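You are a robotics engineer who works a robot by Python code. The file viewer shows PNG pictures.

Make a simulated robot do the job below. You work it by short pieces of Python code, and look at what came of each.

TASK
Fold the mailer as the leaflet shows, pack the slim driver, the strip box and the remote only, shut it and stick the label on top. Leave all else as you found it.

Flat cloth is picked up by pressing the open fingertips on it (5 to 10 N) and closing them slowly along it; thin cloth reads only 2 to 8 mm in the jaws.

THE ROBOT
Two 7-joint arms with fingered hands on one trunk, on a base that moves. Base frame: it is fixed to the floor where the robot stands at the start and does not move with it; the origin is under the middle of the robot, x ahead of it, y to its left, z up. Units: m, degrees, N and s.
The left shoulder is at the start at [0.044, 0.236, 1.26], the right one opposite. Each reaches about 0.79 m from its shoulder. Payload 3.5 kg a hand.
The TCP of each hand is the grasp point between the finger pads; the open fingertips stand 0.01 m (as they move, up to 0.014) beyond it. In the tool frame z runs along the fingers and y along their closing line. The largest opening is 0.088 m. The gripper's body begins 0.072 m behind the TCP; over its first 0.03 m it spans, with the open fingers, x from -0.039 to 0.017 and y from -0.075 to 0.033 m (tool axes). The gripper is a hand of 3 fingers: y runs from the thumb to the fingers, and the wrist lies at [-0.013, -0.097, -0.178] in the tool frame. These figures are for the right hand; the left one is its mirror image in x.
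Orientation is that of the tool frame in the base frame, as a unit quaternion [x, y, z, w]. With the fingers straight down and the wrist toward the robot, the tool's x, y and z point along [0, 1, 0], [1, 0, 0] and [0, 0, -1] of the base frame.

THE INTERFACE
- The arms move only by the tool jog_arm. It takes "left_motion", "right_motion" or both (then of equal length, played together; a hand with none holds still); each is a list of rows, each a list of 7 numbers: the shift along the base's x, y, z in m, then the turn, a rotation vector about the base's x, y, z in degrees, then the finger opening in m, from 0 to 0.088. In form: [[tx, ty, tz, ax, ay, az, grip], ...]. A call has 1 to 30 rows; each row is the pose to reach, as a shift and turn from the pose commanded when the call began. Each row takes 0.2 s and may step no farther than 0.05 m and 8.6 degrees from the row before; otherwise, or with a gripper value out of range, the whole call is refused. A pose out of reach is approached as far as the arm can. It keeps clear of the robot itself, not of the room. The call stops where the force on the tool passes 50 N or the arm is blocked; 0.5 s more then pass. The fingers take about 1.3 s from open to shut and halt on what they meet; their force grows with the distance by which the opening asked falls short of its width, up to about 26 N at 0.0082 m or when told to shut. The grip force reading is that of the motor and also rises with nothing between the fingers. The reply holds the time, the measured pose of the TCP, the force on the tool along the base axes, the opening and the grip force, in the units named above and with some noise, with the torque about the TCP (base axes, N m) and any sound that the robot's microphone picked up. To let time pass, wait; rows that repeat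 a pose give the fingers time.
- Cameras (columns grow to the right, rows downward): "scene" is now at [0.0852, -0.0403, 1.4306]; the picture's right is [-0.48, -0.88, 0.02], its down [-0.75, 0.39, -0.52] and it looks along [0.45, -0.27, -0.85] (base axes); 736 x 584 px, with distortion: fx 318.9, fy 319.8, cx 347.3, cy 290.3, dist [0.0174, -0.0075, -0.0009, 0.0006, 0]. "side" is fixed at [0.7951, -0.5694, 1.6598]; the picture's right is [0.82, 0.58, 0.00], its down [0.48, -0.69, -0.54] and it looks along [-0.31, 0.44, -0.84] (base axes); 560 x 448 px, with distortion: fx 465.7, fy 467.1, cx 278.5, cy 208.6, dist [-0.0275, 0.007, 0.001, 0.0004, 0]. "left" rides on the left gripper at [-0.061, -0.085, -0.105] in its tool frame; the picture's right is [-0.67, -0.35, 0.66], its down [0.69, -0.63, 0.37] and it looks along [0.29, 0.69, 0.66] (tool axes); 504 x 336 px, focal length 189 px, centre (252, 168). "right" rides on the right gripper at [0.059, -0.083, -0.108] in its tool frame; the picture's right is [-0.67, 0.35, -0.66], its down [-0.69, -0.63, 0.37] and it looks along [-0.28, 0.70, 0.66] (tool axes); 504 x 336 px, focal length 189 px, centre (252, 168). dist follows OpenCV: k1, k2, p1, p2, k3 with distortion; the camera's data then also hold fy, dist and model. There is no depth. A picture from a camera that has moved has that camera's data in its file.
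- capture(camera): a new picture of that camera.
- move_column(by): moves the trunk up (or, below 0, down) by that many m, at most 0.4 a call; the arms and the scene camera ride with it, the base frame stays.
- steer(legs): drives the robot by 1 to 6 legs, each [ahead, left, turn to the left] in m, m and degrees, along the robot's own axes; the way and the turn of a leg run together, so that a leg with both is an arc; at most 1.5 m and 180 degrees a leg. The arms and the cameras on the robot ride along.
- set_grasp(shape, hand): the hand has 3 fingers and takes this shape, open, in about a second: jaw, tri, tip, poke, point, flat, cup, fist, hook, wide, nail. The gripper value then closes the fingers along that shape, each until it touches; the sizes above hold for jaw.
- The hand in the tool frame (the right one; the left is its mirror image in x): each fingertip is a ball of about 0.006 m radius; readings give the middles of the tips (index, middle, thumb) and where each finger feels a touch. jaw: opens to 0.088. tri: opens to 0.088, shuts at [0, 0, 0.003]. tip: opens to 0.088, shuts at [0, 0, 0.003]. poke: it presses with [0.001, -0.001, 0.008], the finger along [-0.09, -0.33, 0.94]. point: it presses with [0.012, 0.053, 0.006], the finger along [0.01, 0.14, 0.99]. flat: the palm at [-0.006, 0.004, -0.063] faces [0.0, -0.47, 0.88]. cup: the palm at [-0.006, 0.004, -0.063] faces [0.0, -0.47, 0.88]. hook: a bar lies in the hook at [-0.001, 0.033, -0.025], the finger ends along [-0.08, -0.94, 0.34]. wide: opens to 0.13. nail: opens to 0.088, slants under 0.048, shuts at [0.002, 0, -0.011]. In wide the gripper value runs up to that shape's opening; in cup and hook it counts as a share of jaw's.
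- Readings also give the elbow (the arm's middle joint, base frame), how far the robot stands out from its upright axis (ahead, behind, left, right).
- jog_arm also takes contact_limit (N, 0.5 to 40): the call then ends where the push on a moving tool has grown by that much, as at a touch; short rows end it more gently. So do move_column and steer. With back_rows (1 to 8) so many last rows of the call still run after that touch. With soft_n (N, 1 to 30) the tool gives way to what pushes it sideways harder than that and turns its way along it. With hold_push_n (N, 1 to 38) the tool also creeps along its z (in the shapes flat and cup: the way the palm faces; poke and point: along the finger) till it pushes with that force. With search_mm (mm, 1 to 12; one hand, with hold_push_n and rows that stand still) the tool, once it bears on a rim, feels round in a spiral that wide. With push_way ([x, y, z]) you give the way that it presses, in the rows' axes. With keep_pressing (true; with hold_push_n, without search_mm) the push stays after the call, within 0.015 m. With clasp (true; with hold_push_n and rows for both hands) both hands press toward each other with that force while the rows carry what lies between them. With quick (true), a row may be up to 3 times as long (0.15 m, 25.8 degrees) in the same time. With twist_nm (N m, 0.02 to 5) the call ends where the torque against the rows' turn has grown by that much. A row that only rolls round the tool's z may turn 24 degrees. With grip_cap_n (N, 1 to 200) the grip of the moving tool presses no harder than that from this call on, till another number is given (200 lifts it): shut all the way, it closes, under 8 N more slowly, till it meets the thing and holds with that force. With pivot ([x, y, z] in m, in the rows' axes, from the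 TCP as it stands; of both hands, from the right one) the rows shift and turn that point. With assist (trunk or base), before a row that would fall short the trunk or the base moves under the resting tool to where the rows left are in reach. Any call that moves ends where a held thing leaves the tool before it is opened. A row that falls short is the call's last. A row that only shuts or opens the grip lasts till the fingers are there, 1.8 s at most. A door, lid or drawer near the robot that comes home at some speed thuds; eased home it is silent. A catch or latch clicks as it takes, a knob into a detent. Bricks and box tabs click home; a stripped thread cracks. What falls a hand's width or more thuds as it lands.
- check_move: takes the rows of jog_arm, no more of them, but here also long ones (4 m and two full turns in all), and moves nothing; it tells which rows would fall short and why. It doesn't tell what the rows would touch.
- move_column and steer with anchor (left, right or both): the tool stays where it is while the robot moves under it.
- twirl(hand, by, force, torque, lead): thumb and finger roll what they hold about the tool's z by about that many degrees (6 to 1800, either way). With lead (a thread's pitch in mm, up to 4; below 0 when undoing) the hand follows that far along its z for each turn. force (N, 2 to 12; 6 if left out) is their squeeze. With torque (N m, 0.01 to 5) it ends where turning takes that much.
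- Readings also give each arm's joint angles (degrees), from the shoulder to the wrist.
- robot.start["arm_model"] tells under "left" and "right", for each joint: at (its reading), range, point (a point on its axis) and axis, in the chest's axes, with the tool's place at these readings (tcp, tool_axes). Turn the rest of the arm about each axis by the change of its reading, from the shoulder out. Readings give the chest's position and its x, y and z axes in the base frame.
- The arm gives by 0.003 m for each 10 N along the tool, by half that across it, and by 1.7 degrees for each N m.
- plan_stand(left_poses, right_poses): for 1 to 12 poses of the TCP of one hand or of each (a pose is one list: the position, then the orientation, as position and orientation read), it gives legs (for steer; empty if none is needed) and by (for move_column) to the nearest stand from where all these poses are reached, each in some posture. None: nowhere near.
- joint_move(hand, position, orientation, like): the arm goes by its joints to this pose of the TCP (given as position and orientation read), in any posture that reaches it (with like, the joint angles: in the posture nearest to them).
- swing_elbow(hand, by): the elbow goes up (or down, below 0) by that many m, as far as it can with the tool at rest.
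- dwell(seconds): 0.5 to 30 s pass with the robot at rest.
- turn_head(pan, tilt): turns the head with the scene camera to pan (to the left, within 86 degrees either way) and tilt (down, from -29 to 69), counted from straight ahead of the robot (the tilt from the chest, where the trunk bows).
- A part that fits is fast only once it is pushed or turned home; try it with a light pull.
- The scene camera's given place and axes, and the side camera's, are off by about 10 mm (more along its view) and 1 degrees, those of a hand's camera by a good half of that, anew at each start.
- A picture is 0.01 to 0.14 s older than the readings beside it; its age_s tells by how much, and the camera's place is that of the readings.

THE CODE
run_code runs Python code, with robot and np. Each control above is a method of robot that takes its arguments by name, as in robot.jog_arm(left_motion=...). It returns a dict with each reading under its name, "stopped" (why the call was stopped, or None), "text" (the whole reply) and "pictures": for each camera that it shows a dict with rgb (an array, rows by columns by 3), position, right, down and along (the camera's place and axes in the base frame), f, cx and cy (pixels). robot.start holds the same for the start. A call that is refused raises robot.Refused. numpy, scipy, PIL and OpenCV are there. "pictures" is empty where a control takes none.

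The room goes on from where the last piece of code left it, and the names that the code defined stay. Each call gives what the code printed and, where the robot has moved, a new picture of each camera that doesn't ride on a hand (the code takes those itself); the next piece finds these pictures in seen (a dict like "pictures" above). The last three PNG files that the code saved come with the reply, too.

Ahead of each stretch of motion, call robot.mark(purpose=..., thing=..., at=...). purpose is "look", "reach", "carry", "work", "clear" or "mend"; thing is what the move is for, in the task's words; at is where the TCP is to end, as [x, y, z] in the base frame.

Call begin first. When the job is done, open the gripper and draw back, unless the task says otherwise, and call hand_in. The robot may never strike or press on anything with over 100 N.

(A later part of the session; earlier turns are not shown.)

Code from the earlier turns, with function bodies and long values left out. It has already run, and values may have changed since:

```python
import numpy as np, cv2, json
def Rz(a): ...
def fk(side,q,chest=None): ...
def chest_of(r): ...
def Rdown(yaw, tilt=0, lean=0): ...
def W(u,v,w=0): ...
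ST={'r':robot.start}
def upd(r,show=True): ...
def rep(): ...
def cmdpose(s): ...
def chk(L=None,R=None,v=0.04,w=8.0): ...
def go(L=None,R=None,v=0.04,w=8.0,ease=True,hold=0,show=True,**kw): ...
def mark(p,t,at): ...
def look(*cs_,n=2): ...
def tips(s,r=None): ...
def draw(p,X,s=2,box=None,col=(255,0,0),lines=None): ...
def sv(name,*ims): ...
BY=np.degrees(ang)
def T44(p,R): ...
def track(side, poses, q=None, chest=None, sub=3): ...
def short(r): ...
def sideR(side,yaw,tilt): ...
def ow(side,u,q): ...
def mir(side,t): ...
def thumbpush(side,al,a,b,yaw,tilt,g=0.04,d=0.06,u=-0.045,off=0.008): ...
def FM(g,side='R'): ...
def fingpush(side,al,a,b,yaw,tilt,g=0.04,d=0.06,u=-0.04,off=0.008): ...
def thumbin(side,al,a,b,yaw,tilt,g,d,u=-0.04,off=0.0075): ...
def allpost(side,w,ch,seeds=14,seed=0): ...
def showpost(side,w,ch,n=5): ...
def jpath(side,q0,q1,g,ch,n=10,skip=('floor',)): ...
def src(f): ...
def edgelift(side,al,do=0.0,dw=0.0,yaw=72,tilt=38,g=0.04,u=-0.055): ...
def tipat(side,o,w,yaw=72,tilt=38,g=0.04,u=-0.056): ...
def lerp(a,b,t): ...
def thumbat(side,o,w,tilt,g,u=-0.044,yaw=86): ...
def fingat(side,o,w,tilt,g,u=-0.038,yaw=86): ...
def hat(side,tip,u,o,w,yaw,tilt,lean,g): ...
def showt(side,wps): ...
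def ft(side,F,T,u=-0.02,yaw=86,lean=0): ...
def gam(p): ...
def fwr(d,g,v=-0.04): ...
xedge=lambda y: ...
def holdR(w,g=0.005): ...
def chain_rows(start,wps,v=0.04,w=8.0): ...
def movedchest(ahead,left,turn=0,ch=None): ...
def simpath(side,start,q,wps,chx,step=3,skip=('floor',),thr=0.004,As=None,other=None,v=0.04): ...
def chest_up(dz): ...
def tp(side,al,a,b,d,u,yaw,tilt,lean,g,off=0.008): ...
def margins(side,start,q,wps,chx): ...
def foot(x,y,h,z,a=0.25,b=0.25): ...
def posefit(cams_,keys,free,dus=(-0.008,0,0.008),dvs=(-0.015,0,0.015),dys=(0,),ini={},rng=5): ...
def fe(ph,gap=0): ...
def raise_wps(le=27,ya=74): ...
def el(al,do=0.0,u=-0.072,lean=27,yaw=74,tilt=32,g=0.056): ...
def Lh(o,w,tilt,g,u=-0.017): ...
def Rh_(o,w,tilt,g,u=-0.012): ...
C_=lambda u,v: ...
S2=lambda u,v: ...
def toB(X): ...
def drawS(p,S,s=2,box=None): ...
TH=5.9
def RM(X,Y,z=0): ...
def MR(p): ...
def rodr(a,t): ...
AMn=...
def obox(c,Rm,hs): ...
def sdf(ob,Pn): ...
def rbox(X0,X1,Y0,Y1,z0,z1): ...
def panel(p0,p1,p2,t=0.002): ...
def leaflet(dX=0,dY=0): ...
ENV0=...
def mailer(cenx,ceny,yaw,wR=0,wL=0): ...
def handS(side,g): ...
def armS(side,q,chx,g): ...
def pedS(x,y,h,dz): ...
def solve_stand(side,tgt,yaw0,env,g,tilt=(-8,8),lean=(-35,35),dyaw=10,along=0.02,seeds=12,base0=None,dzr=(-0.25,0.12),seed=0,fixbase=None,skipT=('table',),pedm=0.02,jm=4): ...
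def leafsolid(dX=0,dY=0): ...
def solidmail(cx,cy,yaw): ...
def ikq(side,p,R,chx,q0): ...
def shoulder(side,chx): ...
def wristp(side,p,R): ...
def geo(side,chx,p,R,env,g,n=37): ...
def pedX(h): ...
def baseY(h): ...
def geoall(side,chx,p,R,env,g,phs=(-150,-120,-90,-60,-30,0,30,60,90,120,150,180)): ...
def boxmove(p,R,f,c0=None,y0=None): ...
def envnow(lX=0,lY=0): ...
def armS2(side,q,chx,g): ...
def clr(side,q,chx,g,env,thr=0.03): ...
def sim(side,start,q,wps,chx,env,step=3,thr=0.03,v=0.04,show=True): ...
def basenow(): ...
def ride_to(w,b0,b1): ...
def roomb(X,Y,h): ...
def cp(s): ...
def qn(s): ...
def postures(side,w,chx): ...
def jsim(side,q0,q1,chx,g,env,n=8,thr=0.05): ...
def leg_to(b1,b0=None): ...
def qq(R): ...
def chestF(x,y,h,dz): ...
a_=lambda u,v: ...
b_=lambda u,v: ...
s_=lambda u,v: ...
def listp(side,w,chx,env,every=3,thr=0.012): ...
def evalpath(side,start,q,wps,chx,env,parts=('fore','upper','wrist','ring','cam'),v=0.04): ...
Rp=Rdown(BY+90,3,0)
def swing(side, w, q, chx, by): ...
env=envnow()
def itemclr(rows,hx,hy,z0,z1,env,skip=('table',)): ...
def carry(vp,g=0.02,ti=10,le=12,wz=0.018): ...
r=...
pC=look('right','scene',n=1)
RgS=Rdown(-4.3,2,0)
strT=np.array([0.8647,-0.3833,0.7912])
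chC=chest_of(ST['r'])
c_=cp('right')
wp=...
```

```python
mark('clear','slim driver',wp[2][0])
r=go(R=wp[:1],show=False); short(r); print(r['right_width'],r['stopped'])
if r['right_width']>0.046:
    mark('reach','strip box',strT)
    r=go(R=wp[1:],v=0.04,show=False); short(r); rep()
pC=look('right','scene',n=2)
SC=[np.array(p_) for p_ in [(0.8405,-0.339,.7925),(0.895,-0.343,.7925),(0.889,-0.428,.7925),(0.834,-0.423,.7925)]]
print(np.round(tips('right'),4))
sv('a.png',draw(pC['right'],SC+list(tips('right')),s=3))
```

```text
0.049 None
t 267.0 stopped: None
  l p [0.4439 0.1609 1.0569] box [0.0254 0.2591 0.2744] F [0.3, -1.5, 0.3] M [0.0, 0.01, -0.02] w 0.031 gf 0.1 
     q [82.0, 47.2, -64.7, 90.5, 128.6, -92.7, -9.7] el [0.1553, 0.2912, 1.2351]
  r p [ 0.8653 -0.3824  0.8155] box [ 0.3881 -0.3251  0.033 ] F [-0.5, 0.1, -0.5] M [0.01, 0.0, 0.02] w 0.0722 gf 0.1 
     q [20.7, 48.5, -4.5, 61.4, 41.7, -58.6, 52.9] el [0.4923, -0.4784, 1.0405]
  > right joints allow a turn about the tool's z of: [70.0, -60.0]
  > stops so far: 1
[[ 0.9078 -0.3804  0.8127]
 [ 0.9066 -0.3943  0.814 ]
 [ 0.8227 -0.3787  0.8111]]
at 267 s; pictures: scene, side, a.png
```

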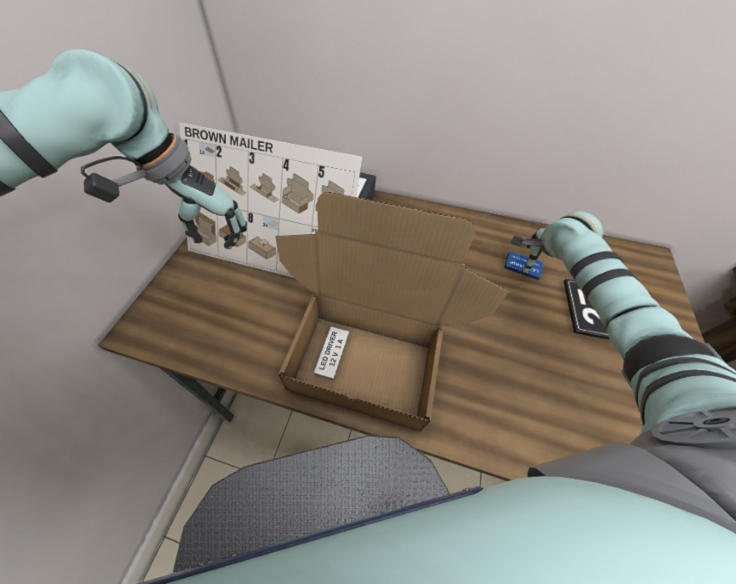

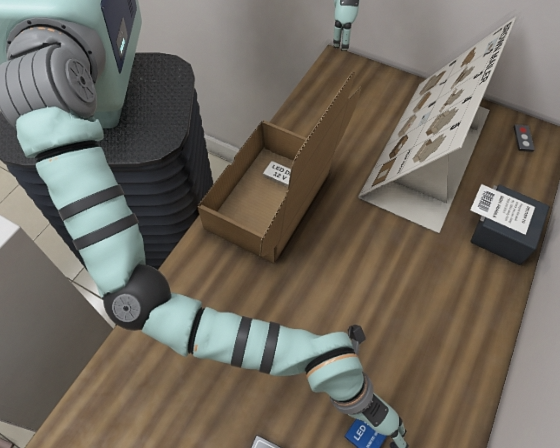

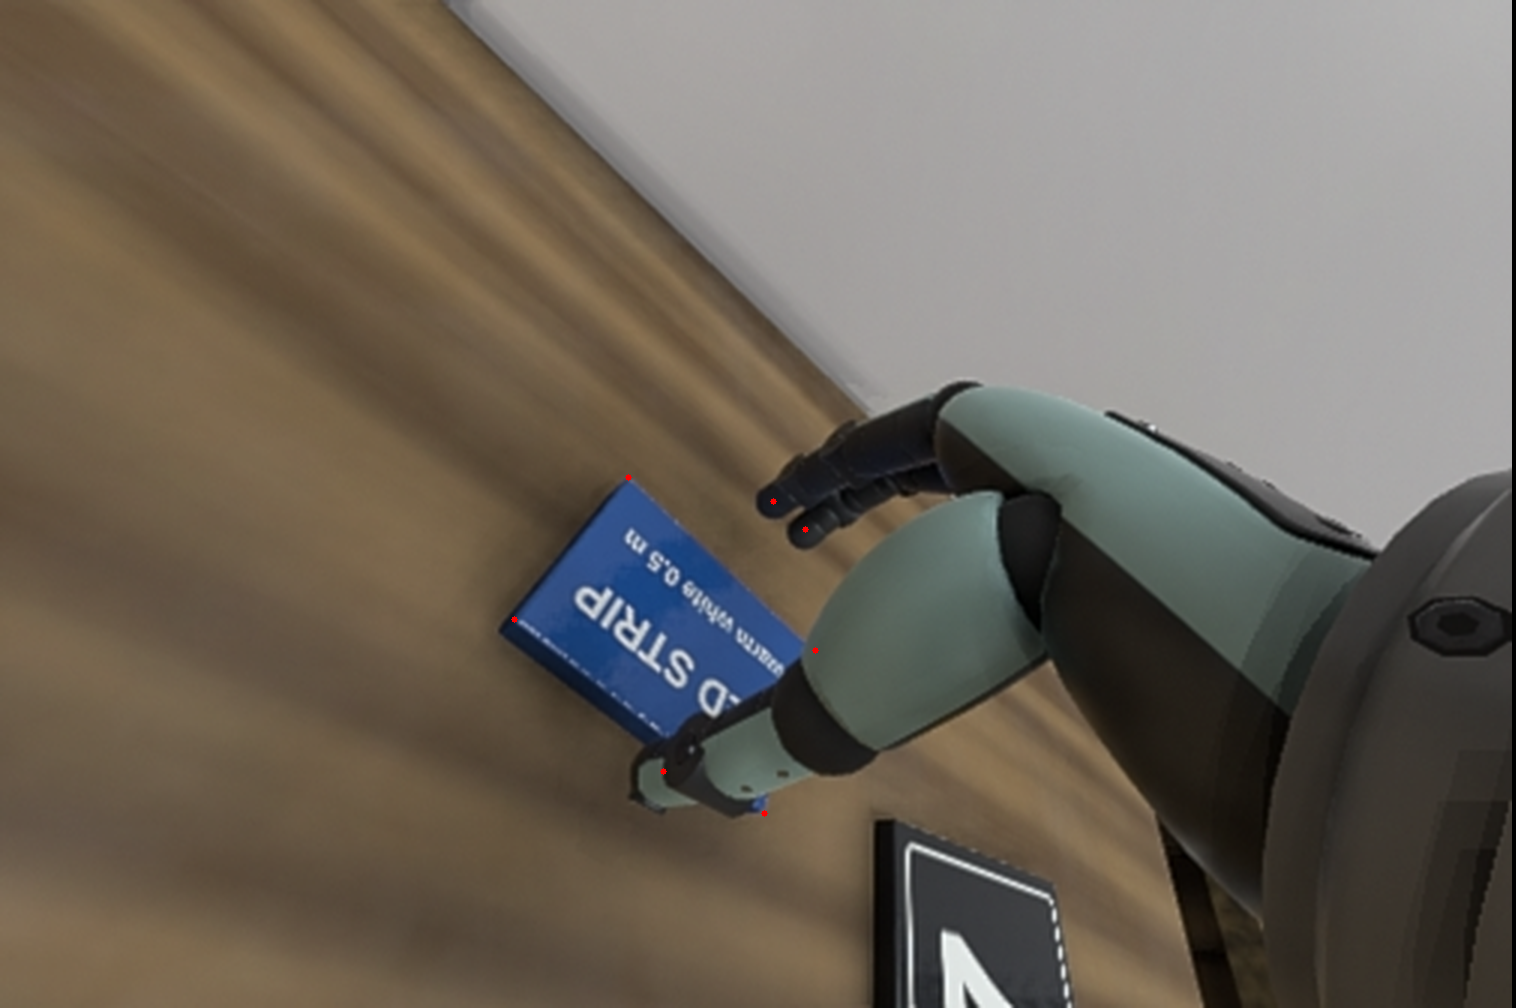

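```python
RgS=Rdown(-4.3,1,0)
r=go(R=[(strT+[0,0,0.0003],RgS,0.072)],v=0.012,show=False); short(r); print(r['right_force'],np.round(tips('right'),4).tolist())
c_=cmdpose('right')
r=go(R=[(c_[0],c_[1],0.035)],grip_cap_n=14,show=False); short(r); print(r['right_width'],r['right_gripper_force'],r['right_force'],r.get('right_touch'),np.round(tips('right'),4).tolist())
zgrip=r['right_position'][2]-0.7805
if r['right_width']>0.045:
    mark('carry','strip box',W(0.012,-0.003,0.011))
    r=go(R=[(strT+[-0.003,0,0.02],RgS,0.035),(strT+[-0.03,-0.008,0.05],RgS,0.035)],v=0.022,show=False); short(r); rep()
Rp=Rdown(BY+90,1,0)
wp=carry(-0.005,0.035,wz=0.017); wp[3]=(W(0.005,-0.005,0.09),Rp,0.035)
w,q2=sim('right',cp('right'),qn('right'),[(a,b,0.052) for a,b,c in wp],chest_of(ST['r']),env,step=2,thr=0.03)
print(itemclr(chain_rows(cp('right'),wp),0.043,0.028,-0.003,0.012,env))
pC=look('right',n=1); sv('a.png',draw(pC['right'],[],s=2))
```

```text
[0.1, 0.6, -0.3] [[0.9056, -0.3803, 0.7878], [0.9045, -0.3942, 0.789], [0.8205, -0.3786, 0.7881]]
0.0499 13.7 [-0.1, 0.8, 0.6] [[0.0057, 0.0277, 0.0031], [-0.0095, 0.0279, 0.0034], [-0.0006, -0.027, 0.0032]] [[0.8959, -0.3799, 0.7883], [0.8951, -0.3936, 0.7887], [0.8322, -0.3799, 0.7892]]
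t 271.3 stopped: None
  l p [0.4438 0.1609 1.0569] box [0.0253 0.2591 0.2744] F [0.1, -0.6, 0.3] M [-0.01, -0.02, 0.02] w 0.031 gf 0.0 
     q [82.0, 47.1, -64.7, 90.4, 128.6, -92.7, -9.8] el [0.1553, 0.2912, 1.2351]
  r p [ 0.8363 -0.393   0.8406] box [ 0.3582 -0.3326  0.0581] F [-0.2, 0.8, -0.3] M [-0.01, 0.03, 0.0] w 0.0492 gf 13.8 
     q [13.1, 51.3, -0.4, 74.9, 45.9, -67.4, 58.2] el [0.4693, -0.5126, 1.0438]
  > right_touch: [[0.0052, 0.0283, 0.0025], [-0.0094, 0.0284, 0.0031], [-0.0004, -0.0277, 0.0024]]
  > right joints allow a turn about the tool's z of: [90.0, -70.0]
  > stops so far: 1
 1 [ 0.73 -0.48  0.87] [-3, 58, 5, 90, 59, -59, 45] el [ 0.37 -0.62  1.06]  {}
 3 [ 0.68 -0.47  0.89] [-18, 63, 11, 101, 76, -50, 26] el [ 0.33 -0.66  1.1 ]  {}
 5 [ 0.62 -0.47  0.91] [-31, 64, 21, 107, 98, -48, 0] el [ 0.29 -0.68  1.12]  {}
 7 [ 0.56 -0.47  0.94] [-38, 59, 30, 111, 119, -58, -21] el [ 0.25 -0.69  1.12]  {}
 9 [ 0.52 -0.43  0.93] [-38, 59, 27, 117, 124, -65, -28] el [ 0.24 -0.68  1.12]  {}
11 [ 0.47 -0.39  0.93] [-36, 60, 20, 123, 125, -69, -32] el [ 0.26 -0.68  1.12]  {}
13 [ 0.44 -0.33  0.92] [-27, 62, 9, 130, 115, -66, -26] el [ 0.29 -0.67  1.11]  {}
15 [ 0.43 -0.26  0.92] [-10, 60, -9, 135, 96, -65, -7] el [ 0.34 -0.63  1.07]  {}
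17 [ 0.43 -0.19  0.89] [6, 50, -25, 132, 78, -74, 8] el [ 0.38 -0.57  1.02]  {}
19 [ 0.44 -0.15  0.84] [10, 40, -33, 122, 66, -74, 7] el [ 0.38 -0.52  0.99]  {}
20 [ 0.44 -0.15  0.8 ] [8, 38, -34, 115, 63, -68, -1] el [ 0.36 -0.52  0.98]  {'table:thT': 11, 'lid:wrist': 27, 'wR:wrist': 29, 'wR2:wrist': 29}
['wallB214', 'wR203', 'wR174', 'wR148', 'wR128', 'wR113', 'wR90', 'wR76', 'wR60', 'wR56', 'wR47', 'wR32', 'wR43', 'wR243', 'sR32', 'sR23', 'sR30', 'fr45', 'lid43', 'lid37', 'lid31']
at 271 s; pictures: scene, side, a.png
```

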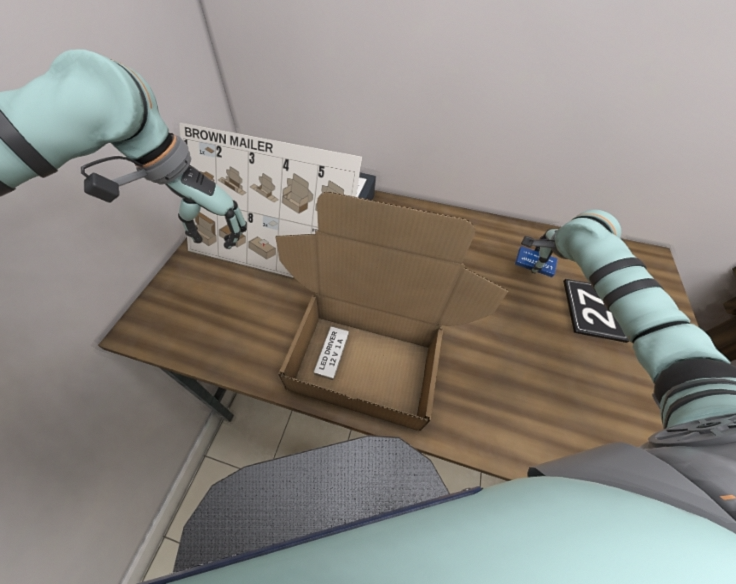

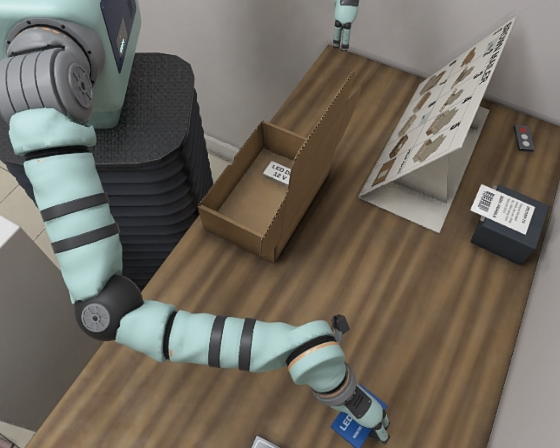

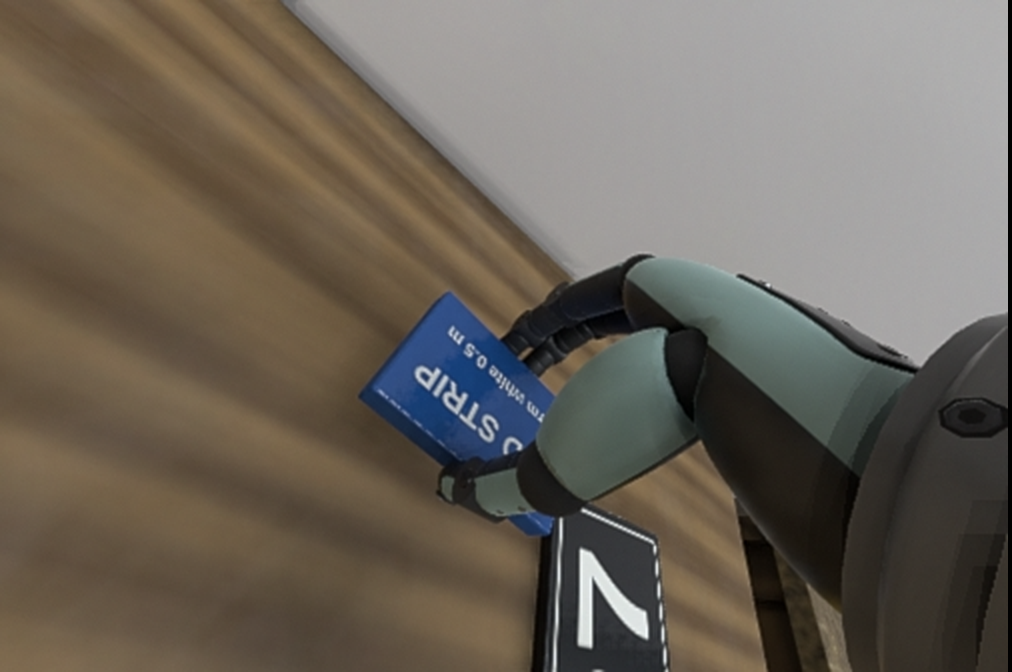

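```python
wp=carry(-0.003,0.035,wz=0.017); wp[3]=(W(0.005,-0.005,0.09),Rp,0.035)
r=go(R=wp,v=0.038,show=False); short(r)
if not r['stopped']:
    r=go(R=[(W(0.012,-0.003,0.009),Rp,0.035)],v=0.004,contact_limit=3,show=False); print(r['stopped']); rep()
pC=look('right',n=1); sv('a.png',draw(pC['right'],[],s=2))
```

```text
stopped in row 4 (right hand): the force on the tool changed by as much as was asked; the commanded pose now lies on the row's line, as far along as the tool got
t 278.2 stopped: stopped in row 4 (right hand): the force on the tool changed by as much as was asked; the commanded pose now lies on the row's line, as far along as the tool got
  l p [0.4441 0.161  1.0554] box [0.0256 0.2591 0.2729] F [0.0, 0.5, 0.6] M [-0.02, -0.01, -0.03] w 0.031 gf 0.0 
     q [81.9, 47.0, -64.7, 90.3, 128.5, -92.7, -9.8] el [0.1553, 0.2912, 1.2351]
  r p [ 0.457  -0.1     0.7937] box [ 0.0114 -0.0018  0.0112] F [0.2, 1.4, 1.1] M [0.01, -0.01, -0.02] w 0.0485 gf 14.2 
     q [7.6, 36.8, -33.9, 114.4, 62.8, -68.2, -1.1] el [0.4072, -0.4751, 0.9772]
  > right_touch: [[0.0051, 0.0287, 0.0026], [-0.0091, 0.0284, 0.003], [0.0011, -0.0277, 0.0032]]
  > right joints allow a turn about the tool's z of: [70.0, -300.0]
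  > stops so far: 1
  > stopped in row 4 (right hand): the force on the tool changed by as much as was asked; the commanded pose now lies on the row's line, as far along as the tool got
at 278 s; pictures: scene, side, a.png
```

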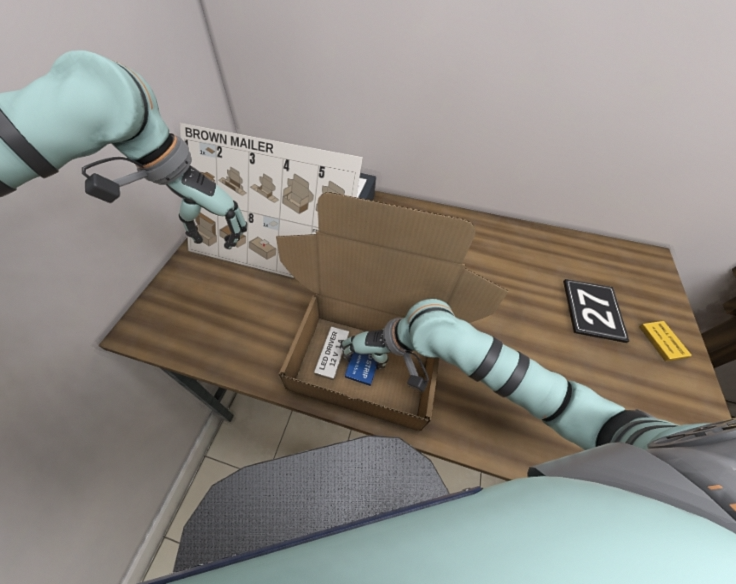

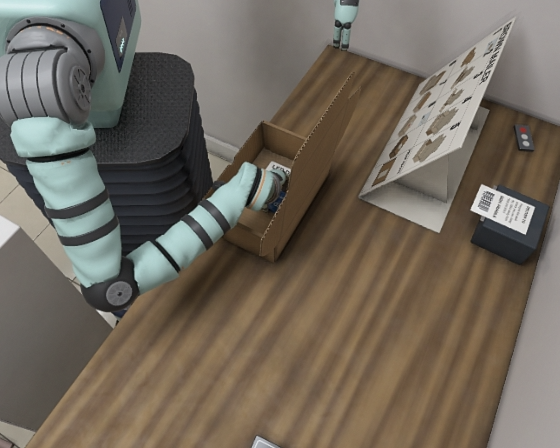

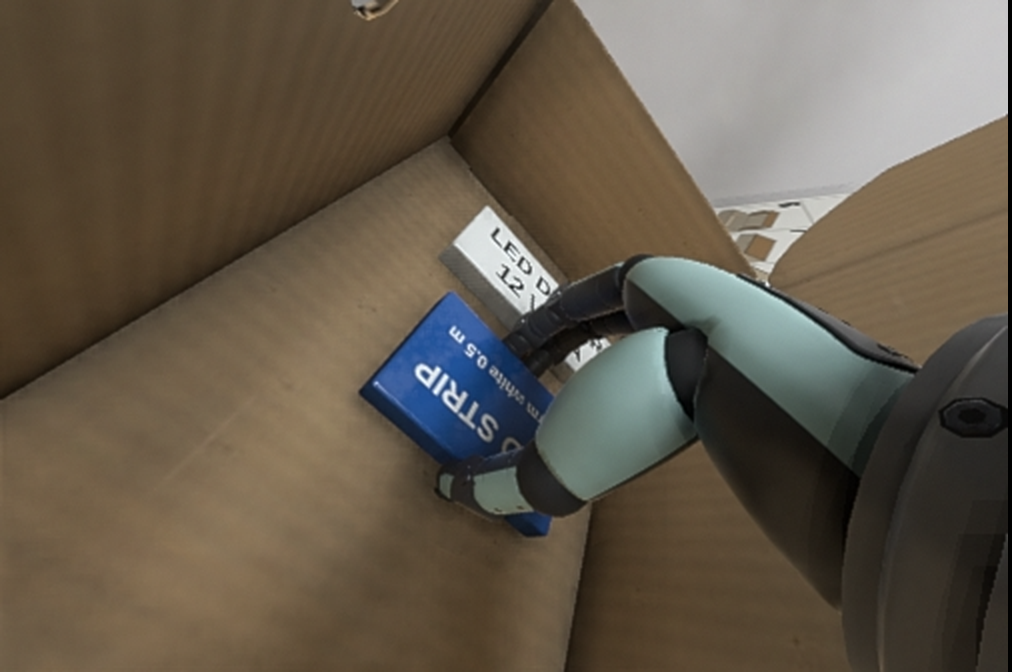

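```python
S2=roomb(0.08,0.075,-52); ch2=chestF(*S2,-0.112); print(np.round(MR(shoulder('left',ch2)),3))
Pn,rr=pedS(*S2,-0.112); print({k:round(float((sdf(ENV0[k],Pn)-rr).min()),3) for k in ('table','wallL','cab')})
LX,LY=-0.035,-0.20
Rt=Rdown(TH,-25,0); pin0=RM(0.746,0.30,1.018); pin1=pin0+RM(LX,LY)
remT=np.array([0.8634,0.412,0.787]); Rr=Rdown(31,0,0)
print('d',np.linalg.norm(wristp('left',remT,Rr)-shoulder('left',ch2)))
envS=envnow(LX,LY); env=envnow()
print('pinch'); listp('left',(pin0,Rt,0.03),ch2,env,every=5)
print('slid'); listp('left',(pin1,Rt,0.03),ch2,envS,every=5)
print('remote'); listp('left',(remT,Rr,0.045),ch2,envS,every=5)
```

```text
[0.315 0.161 1.143]
{'table': 0.029, 'wallL': 0.049, 'cab': 0.292}
d 0.5400898741618765
pinch
  q6 -1 [([76, 46, 90, 91, -9, -145, -4], [0.6, 0.09, 1.1]), ([83, 47, 93, 91, -24, -133, -15], [0.6, 0.07, 1.13]), ([91, 47, 97, 91, -40, -120, -25], [0.6, 0.06, 1.16]), ([100, 49, 101, 91, -55, -107, -33], [0.6, 0.06, 1.2]), ([111, 51, 105, 91, -70, -93, -39], [0.59, 0.07, 1.25]), ([122, 54, 110, 91, -85, -80, -41], [0.57, 0.08, 1.29]), ([133, 58, 113, 90, -101, -67, -41], [0.56, 0.11, 1.33]), ([144, 62, 116, 90, -118, -57, -36], [0.54, 0.15, 1.36]), ([155, 66, 118, 90, -136, -50, -28], [0.53, 0.18, 1.37])]
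  q6 1 [([71, 46, 88, 91, 53, 154, 55], [0.6, 0.1, 1.08]), ([81, 46, 92, 91, 58, 136, 65], [0.6, 0.08, 1.12]), ([86, 47, 95, 91, 59, 127, 70], [0.6, 0.07, 1.14]), ([92, 47, 98, 91, 59, 118, 74], [0.6, 0.06, 1.17]), ([105, 50, 103, 91, 56, 100, 82], [0.59, 0.06, 1.22]), ([118, 53, 108, 91, 52, 84, 91], [0.58, 0.08, 1.28]), ([131, 57, 113, 90, 44, 70, 101], [0.56, 0.11, 1.32]), ([143, 62, 116, 90, 32, 58, 112], [0.54, 0.14, 1.35]), ([155, 66, 118, 90, 18, 51, 125], [0.53, 0.18, 1.37])]
slid
  q6 -1 [([9, 80, 27, 104, 133, -147, 120], [0.56, 0.33, 1.09]), ([121, 19, 113, 107, -76, -84, -23], [0.48, -0.07, 1.26]), ([20, 129, -30, 105, 135, -72, 76], [0.51, 0.31, 1.31]), ([8, 138, -27, 104, 143, -61, 66], [0.5, 0.28, 1.34]), ([147, 37, 134, 106, -122, -47, -17], [0.47, 0.03, 1.38])]
  q6 1 [([105, 15, 98, 108, 57, 108, 96], [0.49, -0.08, 1.18]), ([116, 17, 108, 107, 57, 92, 104], [0.48, -0.08, 1.24]), ([43, 121, -44, 106, -98, 83, -144], [0.52, 0.33, 1.28]), ([127, 22, 118, 107, 53, 75, 113], [0.48, -0.05, 1.29]), ([26, 126, -33, 105, -90, 76, -143], [0.52, 0.32, 1.3]), ([13, 134, -27, 104, -77, 66, -145], [0.5, 0.29, 1.33]), ([137, 29, 126, 107, 47, 61, 123], [0.47, -0.02, 1.34]), ([145, 36, 133, 106, 36, 49, 136], [0.47, 0.02, 1.38]), ([152, 43, 138, 106, 23, 42, 150], [0.48, 0.06, 1.4])]
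remote
  q6 -1 [([26, 40, 68, 59, 13, -78, 34], [0.53, 0.22, 0.93]), ([9, 51, 41, 59, 38, -76, 56], [0.52, 0.3, 0.96]), ([12, 91, -45, 59, 82, -39, 84], [0.57, 0.33, 1.12]), ([23, 94, -64, 59, 86, -34, 85], [0.58, 0.32, 1.13]), ([37, 95, -83, 60, 89, -29, 85], [0.58, 0.31, 1.14]), ([50, 95, -103, 60, 92, -25, 85], [0.59, 0.29, 1.15]), ([63, 93, -122, 59, 97, -20, 84], [0.59, 0.28, 1.16])]
  q6 1 [([13, 92, -48, 59, -117, 38, -116], [0.57, 0.33, 1.12]), ([19, 93, -57, 59, -114, 36, -114], [0.57, 0.32, 1.13]), ([25, 94, -66, 59, -111, 33, -112], [0.58, 0.32, 1.13]), ([31, 95, -76, 60, -108, 31, -110], [0.58, 0.31, 1.14]), ([38, 95, -85, 60, -106, 29, -109], [0.58, 0.31, 1.14]), ([44, 95, -94, 60, -103, 27, -108], [0.59, 0.3, 1.15]), ([51, 95, -104, 60, -100, 25, -107], [0.59, 0.29, 1.15]), ([57, 94, -113, 59, -97, 22, -106], [0.59, 0.29, 1.15]), ([63, 93, -122, 59, -93, 20, -106], [0.59, 0.28, 1.16])]
at 278 s; pictures: none, as the robot has not moved
```

```python
bC=basenow(); chC=chest_of(ST['r']); env=envnow()
def arc(b0,b1,f):
    lg=leg_to(b1,b0); th=lg[2]*f; k=1 if abs(th)<1e-3 else np.sin(np.radians(th/2))/np.radians(th/2)
    d=Rz(b0[2]+th/2)@np.array([lg[0]*f*k,lg[1]*f*k,0]); return (b0[0]+d[0],b0[1]+d[1],b0[2]+th)
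S2=roomb(0.082,0.07,-55)
cR=cp('right'); cL=cp('left')
wpR=[(cR[0],cR[1],0.063),(cR[0]+[0,0,0.03],cR[1],0.063),(W(0.0,-0.055,0.175),Rdown(BY+90,5,0),0.04)]
wR_,qR_=sim('right',cR,qn('right'),wpR,chC,env,step=3)
wpL=[(RM(0.44,0.16,1.17),Rdown(-20,5,0),0.04)]
wL_,qL_=sim('left',cL,qn('left'),wpL,chC,env,step=2,thr=0.08)
for f in np.linspace(0,1,9):
    b=arc(bC,S2,f); c=chestF(*b,-0.025); Pn,rr=pedS(*b,-0.025)
    print('%.2f'%f,np.round(MR([b[0],b[1],0])[:2],3),{k:int(1000*(sdf(ENV0[k],Pn)-rr).min()) for k in ('table','wallL','cab')},'L',clr('left',qL_,c,0.04,env,0.07)[0],'R',clr('right',qR_,c,0.04,env,0.07)[0])
ch2=chestF(*S2,-0.025); w=ride_to(wL_,bC,S2); print(np.round(MR(w[0]),2))
Rt=Rdown(TH,-18,0); pin0=RM(0.746,0.27,1.018); up_=-Rt[:,2]
w,q=sim('left',w,qL_,[(RM(0.66,0.12,1.15),Rdown(-25,-8,0),0.04),(pin0+up_*0.06,Rt,0.04),(pin0,Rt,0.04)],ch2,env,step=2,thr=0.06)
print('slide'); envS=envnow(LX,LY); pin1=pin0+RM(LX,LY)
w,q=sim('left',w,q,[(pin1,Rt,0.0)],ch2,{k:v for k,v in envS.items() if k!='leaf'},step=2,thr=0.06)
qS=q; wS=w
```

```text
2 [ 0.44 -0.15  0.82] [9, 39, -33, 119, 65, -72, 3] el [ 0.37 -0.52  0.98]  {'lid:wrist': 29}
 5 [ 0.44 -0.19  0.92] [7, 52, -23, 137, 78, -77, 14] el [ 0.39 -0.57  1.03]  {}
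 6 [ 0.43 -0.2   0.96] [7, 57, -18, 142, 84, -77, 16] el [ 0.4  -0.59  1.06]  {}
 1 [0.45 0.13 1.09] [81, 54, -61, 96, 126, -85, -1] el [0.15 0.3  1.25]  {'wallL:upper': 54}
 3 [0.45 0.14 1.13] [80, 62, -58, 102, 123, -77, 8] el [0.12 0.31 1.26]  {'wallL:upper': 39}
 5 [0.44 0.16 1.17] [81, 70, -55, 107, 118, -70, 20] el [0.08 0.32 1.28]  {'wallL:upper': 30}
0.00 [ 0.09 -0.2 ] {'table': 15, 'wallL': 347, 'cab': 40} L {'wallL:upper': 26} R {'lid:wrist': 55, 'wR:palm': 68, 'wR2:ring': 63}
0.12 [ 0.067 -0.171] {'table': 43, 'wallL': 338, 'cab': 89} L {'wallL:upper': 6} R {}
0.25 [ 0.049 -0.139] {'table': 69, 'wallL': 331, 'cab': 146} L {'wallL:upper': -1} R {'cab:upper': 63}
0.38 [ 0.038 -0.103] {'table': 87, 'wallL': 312, 'cab': 205} L {'wallL:upper': 7, 'lid:idxT': 41} R {'cab:upper': 45}
0.50 [ 0.034 -0.067] {'table': 81, 'wallL': 248, 'cab': 210} L {'wallL:upper': 28, 'lid:thT': 37} R {'cab:upper': 45}
0.62 [ 0.036 -0.03 ] {'table': 71, 'wallL': 188, 'cab': 222} L {'wallL:upper': 62, 'lid:thT': 35} R {'cab:upper': 45}
0.75 [0.045 0.006] {'table': 59, 'wallL': 134, 'cab': 240} L {'lid:thT': 37} R {'cab:upper': 63}
0.88 [0.061 0.04 ] {'table': 45, 'wallL': 88, 'cab': 261} L {'lid:thT': 45} R {}
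1.00 [0.082 0.07 ] {'table': 28, 'wallL': 52, 'cab': 285} L {'lid:thT': 64} R {}
[ 0.47 -0.25  1.17]
 1 [ 0.51 -0.18  1.17] [78, 86, -55, 120, 116, -68, 35] el [0.6 0.2 1.3]  {'lid:midT': 47}
 3 [ 0.54 -0.11  1.16] [75, 102, -55, 127, 116, -66, 43] el [0.57 0.28 1.32]  {'lid:idxT': 35}
 5 [ 0.58 -0.04  1.16] [72, 118, -57, 131, 118, -64, 47] el [0.53 0.34 1.35]  {'wallL:upper': 11, 'lid:thT': 40}
 7 [0.62 0.03 1.15] [70, 130, -62, 131, 119, -62, 48] el [0.48 0.38 1.37]  {'wallL:upper': -26}
 9 [0.65 0.1  1.15] [67, 139, -67, 127, 119, -63, 50] el [0.44 0.39 1.38]  {'wallL:upper': -43}
11 [0.69 0.17 1.13] [64, 140, -75, 119, 119, -61, 50] el [0.44 0.39 1.38]  {'wallL:upper': -43}
13 [0.73 0.23 1.1 ] [62, 137, -83, 107, 121, -59, 49] el [0.45 0.39 1.38]  {'wallL:upper': -37, 'leaf:midT': 37}
15 [0.76 0.27 1.06] [60, 132, -91, 97, 123, -55, 48] el [0.47 0.38 1.37]  {'wallL:upper': -28, 'leaf:idxT': 15}
16 [0.75 0.27 1.02] [58, 131, -95, 101, 117, -47, 49] el [0.48 0.38 1.36]  {'wallL:upper': -25, 'leaf:thT': 14}
slide
 1 [0.73 0.2  1.02] [56, 127, -86, 108, 109, -52, 68] el [0.5  0.36 1.36]  {'wallL:upper': -13}
 3 [0.72 0.14 1.02] [57, 121, -79, 111, 104, -61, 84] el [0.52 0.35 1.35]  {'wallL:upper': 3}
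 5 [0.71 0.07 1.02] [59, 112, -73, 112, 103, -72, 98] el [0.55 0.32 1.32]  {'wallL:upper': 30}
at 278 s; pictures: none, as the robot has not moved
```

```python
S2=roomb(0.083,0.06,-32); ch2=chestF(*S2,-0.025); ch2l=chestF(*S2,-0.175)
print(np.round(MR(shoulder('left',ch2)),3),np.round(MR(shoulder('left',ch2l)),3),'d rem',np.linalg.norm(wristp('left',remT,Rr)-shoulder('left',ch2l)))
Rt=Rdown(TH,-10,0); pin0=RM(0.746,0.28,1.018); pin1=pin0+RM(LX,LY)
print('pinch'); listp('left',(pin0,Rt,0.03),ch2,env,every=5)
print('remote'); listp('left',(remT,Rr,0.045),ch2l,envS,every=5)
rd2=(RM(0.68,0.10,1.11),Rdown(-12,5,0),0.04); rd1=ride_to(rd2,S2,bC); print(np.round(MR(rd1[0]),3))
print('ride'); listp('left',rd1,chC,env,every=6)
```

```text
[0.253 0.234 1.234] [0.296 0.208 1.067] d rem 0.5286902325080975
pinch
  q6 -1 [([36, 28, 42, 96, 59, -144, 51], [0.47, 0.26, 1.02]), ([29, 38, 32, 95, 71, -139, 61], [0.46, 0.32, 1.03]), ([58, 12, 69, 97, 15, -130, 11], [0.49, 0.14, 1.06]), ([74, 8, 88, 97, -11, -112, -13], [0.5, 0.09, 1.13]), ([92, 11, 108, 97, -36, -89, -35], [0.5, 0.07, 1.22]), ([109, 21, 129, 96, -59, -64, -52], [0.51, 0.09, 1.31])]
  q6 1 [([35, 29, 41, 96, 128, 143, 120], [0.47, 0.27, 1.02]), ([29, 36, 33, 95, 143, 140, 133], [0.46, 0.32, 1.03]), ([43, 21, 51, 96, 114, 142, 108], [0.47, 0.22, 1.03]), ([54, 13, 64, 96, 104, 134, 100], [0.48, 0.16, 1.05]), ([66, 9, 78, 97, 99, 121, 96], [0.49, 0.11, 1.09]), ([78, 8, 92, 97, 95, 107, 94], [0.5, 0.08, 1.15]), ([90, 10, 106, 97, 92, 92, 93], [0.5, 0.07, 1.21]), ([101, 15, 119, 96, 89, 77, 93], [0.51, 0.07, 1.27]), ([111, 22, 131, 96, 85, 61, 93], [0.51, 0.09, 1.33])]
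remote
  q6 -1 [([50, 35, 46, 63, 15, -91, 41], [0.54, 0.25, 0.88]), ([44, 43, 32, 63, 29, -92, 52], [0.53, 0.29, 0.89]), ([39, 52, 18, 62, 42, -90, 62], [0.53, 0.32, 0.91]), ([99, 82, -130, 63, 96, -37, 84], [0.57, 0.33, 1.12])]
  q6 1 [([103, 81, -137, 63, -99, 34, -114], [0.57, 0.32, 1.12])]
[0.338 0.344 1.11 ]
ride
  q6 -1 [([38, 30, 14, 118, 82, -152, 81], [0.1, 0.24, 1.03]), ([57, -7, 44, 119, 33, -146, 28], [0.24, 0.1, 1.05]), ([63, -12, 52, 119, 20, -138, 14], [0.27, 0.07, 1.08]), ([39, 73, -17, 118, 86, -106, 88], [-0.02, 0.32, 1.18]), ([60, 90, -48, 119, 85, -84, 90], [-0.04, 0.32, 1.27]), ([89, 94, -84, 120, 82, -72, 91], [-0.03, 0.32, 1.32]), ([127, -11, 129, 119, -40, -72, -60], [0.3, 0.0, 1.35]), ([-53, 130, 52, 112, 85, -56, 90], [-0.02, 0.28, 1.37]), ([-40, 135, 35, 112, 85, -48, 91], [-0.01, 0.27, 1.4])]
  q6 1 [([39, 27, 16, 118, 129, 155, 128], [0.11, 0.23, 1.03]), ([54, -4, 41, 119, 97, 149, 93], [0.23, 0.11, 1.05]), ([43, 79, -25, 118, -154, 98, -151], [-0.03, 0.33, 1.21]), ([65, 91, -55, 120, -142, 81, -136], [-0.04, 0.32, 1.28]), ([121, -14, 123, 120, 99, 78, 82], [0.31, -0.0, 1.32]), ([109, 93, -108, 120, -135, 65, -123], [-0.03, 0.31, 1.35]), ([132, -6, 136, 119, 101, 64, 79], [0.29, 0.01, 1.38])]
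at 278 s; pictures: none, as the robot has not moved
```

```python
def lowpost(side,w,chx,env,zt=None,sg=-1,ymax=0.31):
    best=None
    for q in postures(side,w,chx):
        if np.sign(q[5])!=sg: continue
        o,pts=clr(side,q,chx,w[2],env,0.02); o={k:v for k,v in o.items() if k.split(':')[1] in('fore','upper','wrist')}
        rg=AMn[side]['rg']; jm=np.minimum(q-rg[:,0],rg[:,1]-q).min()
        if o or jm<8: continue
        sc_=pts[3][2] if zt is None else abs(pts[3][2]-zt)
        if best is None or sc_<best[0]: best=(sc_,q)
    return None if best is None else best[1]
envN={k:v for k,v in env.items()}
for X,Y,h in [(0.083,0.06,-32),(0.08,0.02,-22),(0.085,0.0,-30),(0.075,0.05,-15)]:
    S2=roomb(X,Y,h); ch2=chestF(*S2,-0.025); ch2l=chestF(*S2,-0.185)
    print((X,Y,h),np.round(MR(shoulder('left',ch2)),3),'d rem %.3f'%np.linalg.norm(wristp('left',remT,Rr)-shoulder('left',ch2l)))
    for ti in (-10,0):
        Rt=Rdown(TH,ti,0); pin0=RM(0.75,0.28,1.025); pin1=pin0+RM(LX,LY)
        q=lowpost('left',(pin0,Rt,0.03),ch2,env)
        if q is None: print('  none'); continue
        e1=evalpath('left',(pin0,Rt,0.03),q,[(pin0+[0,0,0.05],Rt,0.04),(RM(0.66,0.12,1.10),Rdown(-12,15,0),.04)],ch2,env)
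        e2=evalpath('left',(pin0,Rt,0.0),q,[(pin1,Rt,0.0),(pin1+[0,0,0.04],Rt,0.03),(RM(0.70,0.26,1.10),Rdown(20,15,0),.04)],ch2,envS)
        print('  ',ti,np.round(q).astype(int).tolist(),'\n      back',e1[2],np.round(e1[1]).astype(int).tolist(),'\n      slide',e2[2],np.round(e2[1]).astype(int).tolist())
```

```text
(0.083, 0.06, -32) [0.253 0.234 1.234] d rem 0.524
   -10 [37, 29, 42, 95, 60, -144, 52] 
      back {'jm': 2, 'miss': 0.0, 'clr': (68, 'wallL:wrist'), 'dq': 12, 'ez': (0.98, 1.05)} [35, 11, 27, 132, 60, -145, 54] 
      slide {'jm': 5, 'miss': 0.0, 'clr': (26, 'wL:fore'), 'dq': 7, 'ez': (0.99, 1.04)} [29, 24, 33, 126, 48, -141, 67]
   0 [35, 22, 46, 103, 48, -131, 38] 
      back {'jm': 11, 'miss': 0.0, 'clr': (68, 'wallL:wrist'), 'dq': 9, 'ez': (0.99, 1.02)} [39, 2, 33, 132, 52, -144, 42] 
      slide {'jm': 17, 'miss': 0.0, 'clr': (28, 'wL:fore'), 'dq': 5, 'ez': (0.99, 1.02)} [35, 15, 40, 127, 34, -136, 50]
(0.08, 0.02, -22) [0.217 0.221 1.234] d rem 0.555
   -10 [44, 29, 32, 83, 54, -132, 44] 
      back {'jm': 16, 'miss': 0.0, 'clr': (68, 'wallL:wrist'), 'dq': 10, 'ez': (0.99, 1.07)} [38, 9, 22, 125, 57, -136, 46] 
      slide {'jm': 16, 'miss': 0.0, 'clr': (43, 'wL:fore'), 'dq': 7, 'ez': (1.0, 1.05)} [34, 23, 26, 118, 43, -131, 59]
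   0 [43, 20, 41, 93, 41, -122, 30] 
      back {'jm': 19, 'miss': 0.0, 'clr': (68, 'wallL:wrist'), 'dq': 7, 'ez': (1.0, 1.05)} [44, -2, 31, 125, 47, -137, 32] 
      slide {'jm': 22, 'miss': 0.0, 'clr': (39, 'wL:fore'), 'dq': 5, 'ez': (1.0, 1.03)} [41, 11, 35, 118, 29, -127, 42]
(0.085, 0.0, -30) [0.249 0.18  1.234] d rem 0.538
   -10 [38, 31, 47, 91, 58, -141, 42] 
      back {'jm': 2, 'miss': 0.0, 'clr': (43, 'wL:fore'), 'dq': 10, 'ez': (0.99, 1.06)} [38, 6, 40, 133, 65, -151, 44] 
      slide {'jm': 6, 'miss': 0.0, 'clr': (3, 'wL:fore'), 'dq': 7, 'ez': (0.99, 1.04)} [29, 25, 42, 125, 48, -136, 55]
   0 [28, 32, 43, 99, 58, -126, 40] 
      back {'jm': 11, 'miss': 0.0, 'clr': (69, 'wallL:wrist'), 'dq': 10, 'ez': (0.98, 1.03)} [32, 15, 34, 132, 71, -147, 53] 
      slide {'jm': 17, 'miss': 0.0, 'clr': (23, 'wL:fore'), 'dq': 5, 'ez': (0.99, 1.01)} [28, 25, 41, 125, 49, -136, 56]
(0.075, 0.05, -15) [0.187 0.267 1.234] d rem 0.577
   -10 [52, 23, 22, 74, 48, -124, 44] 
      back {'jm': 27, 'miss': 0.0, 'clr': (66, 'wallL:upper'), 'dq': 10, 'ez': (1.01, 1.09)} [43, 6, 10, 115, 48, -126, 45] 
      slide {'jm': 26, 'miss': 0.0, 'clr': (68, 'wallL:upper'), 'dq': 8, 'ez': (1.01, 1.08)} [42, 17, 15, 110, 35, -126, 60]
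   0 [49, 14, 30, 85, 35, -115, 31] 
      back {'jm': 17, 'miss': 0.0, 'clr': (68, 'wallL:wrist'), 'dq': 7, 'ez': (1.01, 1.06)} [46, -5, 19, 115, 38, -126, 32] 
      slide {'jm': 18, 'miss': 0.0, 'clr': (70, 'wL:fore'), 'dq': 6, 'ez': (1.01, 1.06)} [46, 5, 24, 111, 21, -121, 44]
at 278 s; pictures: none, as the robot has not moved
```

```python
S2=roomb(0.08,0.03,-22); ch2=chestF(*S2,-0.025); ch2l=chestF(*S2,-0.185)
rd2=(RM(0.64,0.11,1.09),Rdown(-15,20,0),0.04); rd1=ride_to(rd2,S2,bC); print(np.round(MR(rd1[0]),3))
fam=[q for q in postures('left',rd1,chC) if q[5]<0]; fam.sort(key=lambda q:fk('left',q,chC)[2][3][2])
for q in fam[:8]: print(np.round(q).astype(int).tolist(),np.round(MR(fk('left',q,chC)[2][3]),2))
qRide=lowpost('left',rd1,chC,env); print(qRide)
jsim('left',qn('left'),qRide,chC,0.04,env,n=6,thr=0.08)
wpR=[(cR[0],cR[1],0.063),(cR[0]+[0,0,0.03],cR[1],0.063),(W(0.0,-0.04,0.13),Rdown(BY+90,8,0),0.05),(RM(0.45,-0.37,0.96),Rdown(BY+80,20,10),0.04)]
wR_,qR_=sim('right',cR,qn('right'),wpR,chC,env,step=3)
for f in np.linspace(0,1,7):
    b=arc(bC,S2,f); c=chestF(*b,-0.025); Pn,rr=pedS(*b,-0.025)
    print('%.2f'%f,np.round(MR([b[0],b[1],0])[:2],3),{k:int(1000*(sdf(ENV0[k],Pn)-rr).min()) for k in ('table','wallL','cab')},'L',clr('left',qRide,c,0.04,env,0.07)[0],'R',clr('right',qR_,c,0.04,env,0.07)[0])
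w=ride_to(wR_,bC,S2); q=qR_
for d_ in np.linspace(-.025,-.185,4)[1:]:
    c=chestF(*S2,d_); w2=(w[0]+[0,0,d_+.025],w[1],w[2]); q=track('right',[w2,w2],q=q,chest=c)[-1][0]; print(np.round(MR(w2[0]),2),np.round(q),np.linalg.norm(fk('right',q,c)[0]-w2[0]).round(3),clr('right',q,c,.04,env,.08)[0])
```

```text
[0.374 0.289 1.09 ]
[32, 5, 19, 129, 50, -124, 37] [0.14 0.12 0.97]
[28, 20, 10, 129, 56, -120, 50] [0.09 0.18 0.98]
[38, -8, 29, 129, 41, -125, 22] [0.18 0.07 0.99]
[45, -19, 40, 130, 33, -123, 8] [0.22 0.03 1.01]
[27, 36, 2, 129, 60, -111, 62] [0.04 0.24 1.02]
[27, 52, -7, 129, 61, -100, 72] [0.   0.28 1.07]
[32, 67, -19, 129, 61, -89, 81] [-0.02  0.31  1.14]
[39, 77, -30, 129, 59, -81, 88] [-0.03  0.32  1.19]
[  32.0895    4.5238   19.2907  128.9445   49.5094 -124.3444   36.9493]
0.00 [0.46 0.12 1.06] z [-0.11  0.25 -0.96] el [0.19 0.28 1.23] {'wallL:upper': 74, 'wL:mid': 73}
0.17 [0.47 0.08 1.07] z [ 0.05  0.27 -0.96] el [0.2  0.26 1.19] {'lid:mid': 68, 'wL:midT': 59, 'wL2:mid': 60}
0.33 [0.49 0.06 1.09] z [ 0.2   0.24 -0.95] el [0.2  0.24 1.14] {'lid:mid': 52, 'wL:midT': 74, 'wL2:midT': 64}
0.50 [0.5  0.07 1.12] z [ 0.32  0.21 -0.92] el [0.2  0.22 1.09] {'lid:idx': 70}
0.67 [0.49 0.13 1.14] z [ 0.39  0.19 -0.9 ] el [0.18 0.19 1.05] {}
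0.83 [0.45 0.21 1.13] z [ 0.38  0.19 -0.9 ] el [0.16 0.16 1.01] {}
1.00 [0.37 0.29 1.09] z [ 0.29  0.18 -0.94] el [0.14 0.12 0.97] {}
 2 [ 0.44 -0.15  0.83] [8, 40, -32, 121, 66, -72, 4] el [ 0.37 -0.52  0.99]  {}
 5 [ 0.44 -0.22  0.92] [-5, 56, -15, 137, 82, -64, 0] el [ 0.35 -0.61  1.05]  {}
 8 [ 0.45 -0.33  0.95] [-35, 61, 16, 132, 120, -57, -36] el [ 0.26 -0.68  1.12]  {}
 9 [ 0.45 -0.37  0.96] [-42, 58, 24, 128, 133, -63, -43] el [ 0.23 -0.68  1.13]  {}
0.00 [ 0.09 -0.2 ] {'table': 15, 'wallL': 347, 'cab': 40} L {} R {'wR:mid': 48, 'wR2:mid': 64}
0.17 [ 0.074 -0.164] {'table': 34, 'wallL': 327, 'cab': 92} L {} R {}
0.33 [ 0.063 -0.126] {'table': 51, 'wallL': 308, 'cab': 149} L {} R {}
0.50 [ 0.059 -0.086] {'table': 64, 'wallL': 290, 'cab': 211} L {} R {}
0.67 [ 0.06  -0.047] {'table': 62, 'wallL': 248, 'cab': 257} L {} R {}
0.83 [ 0.067 -0.008] {'table': 46, 'wallL': 187, 'cab': 272} L {} R {}
1.00 [0.08 0.03] {'table': 28, 'wallL': 131, 'cab': 289} L {} R {}
[ 0.17 -0.36  0.91] [-44.  56.  28. 130. 135. -64. -45.] 0.0 {'cab:wrist': 48}
[ 0.17 -0.36  0.85] [-46.  54.  32. 132. 137. -65. -47.] 0.0 {'cab:wrist': 2}
[ 0.17 -0.36  0.8 ] [-48.  51.  36. 134. 139. -66. -49.] 0.0 {'cab:wrist': -13}
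at 278 s; pictures: none, as the robot has not moved
```

```python
wpR=[(cR[0],cR[1],0.061),(cR[0]+[0,0,0.03],cR[1],0.061),(W(0.0,-0.05,0.15),Rdown(BY+90,8,0),0.05)]
wR_,qR_=sim('right',cR,qn('right'),wpR,chC,env,step=3)
qRide=np.array([28,20,10,129,56,-120,50.])
bad=[(f,clr('left',qRide,chestF(*arc(bC,S2,f),-0.025),0.04,env,0.035)[0],clr('right',qR_,chestF(*arc(bC,S2,f),-0.025),0.05,env,0.03)[0]) for f in np.linspace(0,1,7)]
print([b for b in bad if b[1] or b[2]])
mark('clear','strip box',wpR[-1][0])
r=go(R=wpR[:1],show=False); short(r); print(r['right_width'])
if r['right_width']>0.056:
    r=go(R=wpR[1:],v=0.035,show=False); short(r)
    mark('reach','leaflet',RM(0.75,0.28,1.025))
    r=robot.joint_move(hand='left',position=[float(x) for x in rd1[0]],orientation=qq(rd1[1]),like=[float(x) for x in qRide]); upd(r,False); short(r); rep()
```

```text
2 [ 0.44 -0.15  0.83] [8, 40, -32, 120, 66, -72, 4] el [ 0.37 -0.52  0.99]  {}
 5 [ 0.43 -0.19  0.93] [2, 54, -19, 139, 79, -71, 8] el [ 0.37 -0.59  1.04]  {}
[(np.float64(0.6666666666666666), {}, {'cab:upper': 29})]
0.0619
t 283.6 stopped: None
  l p [0.3419 0.3271 1.0901] box [-0.0588  0.435   0.3076] F [0.8, -0.4, -0.3] M [0.01, 0.01, 0.04] w 0.031 gf 0.0 
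     q [30.3, 65.0, -15.8, 128.8, 61.2, -90.5, 79.2] el [-0.0513, 0.3061, 1.1261]
  r p [ 0.4528 -0.1482  0.933 ] box [ 0.0022 -0.0493  0.1505] F [-0.4, -0.3, 0.3] M [0.0, 0.02, 0.01] w 0.0496 gf 0.0 
     q [3.0, 53.9, -19.0, 138.5, 79.7, -71.3, 8.5] el [0.433, -0.5503, 1.0382]
  > stops so far: 1
at 284 s; pictures: scene, side
```

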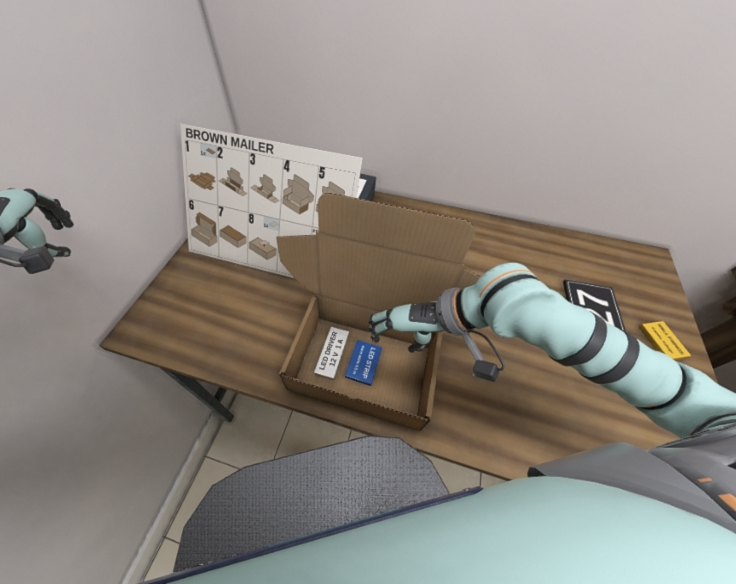

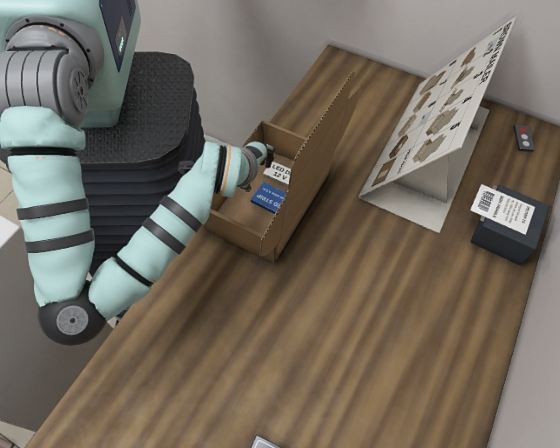

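```python
r=robot.swing_elbow(hand='left',by=-0.13); upd(r,False); short(r); print(r['stopped'],r['left_joint angles'],np.round(MR(r['left_elbow']),3))
bC=basenow()
for f in np.linspace(0,1,7):
    c=chestF(*arc(bC,S2,f),-0.025); print('%.2f'%f,clr('left',qn('left'),c,0.04,env,0.07)[0],clr('right',qn('right'),c,0.05,env,0.05)[0])
```

```text
None [27.5, 26.9, 7.2, 128.6, 58.8, -116.7, 55.8] [0.066 0.206 0.995]
0.00 {} {}
0.17 {} {}
0.33 {} {'sR:thT': 49}
0.50 {'wallL:upper': 58} {'cab:upper': 32, 'sR:thT': 47, 'fr:thT': 50}
0.67 {'wallL:upper': 46} {'cab:upper': 30, 'sR:thT': 48, 'fr:thT': 49}
0.83 {'wallL:upper': 44} {'cab:upper': 32}
1.00 {'wallL:upper': 50} {}
at 285 s; pictures: scene, side
```

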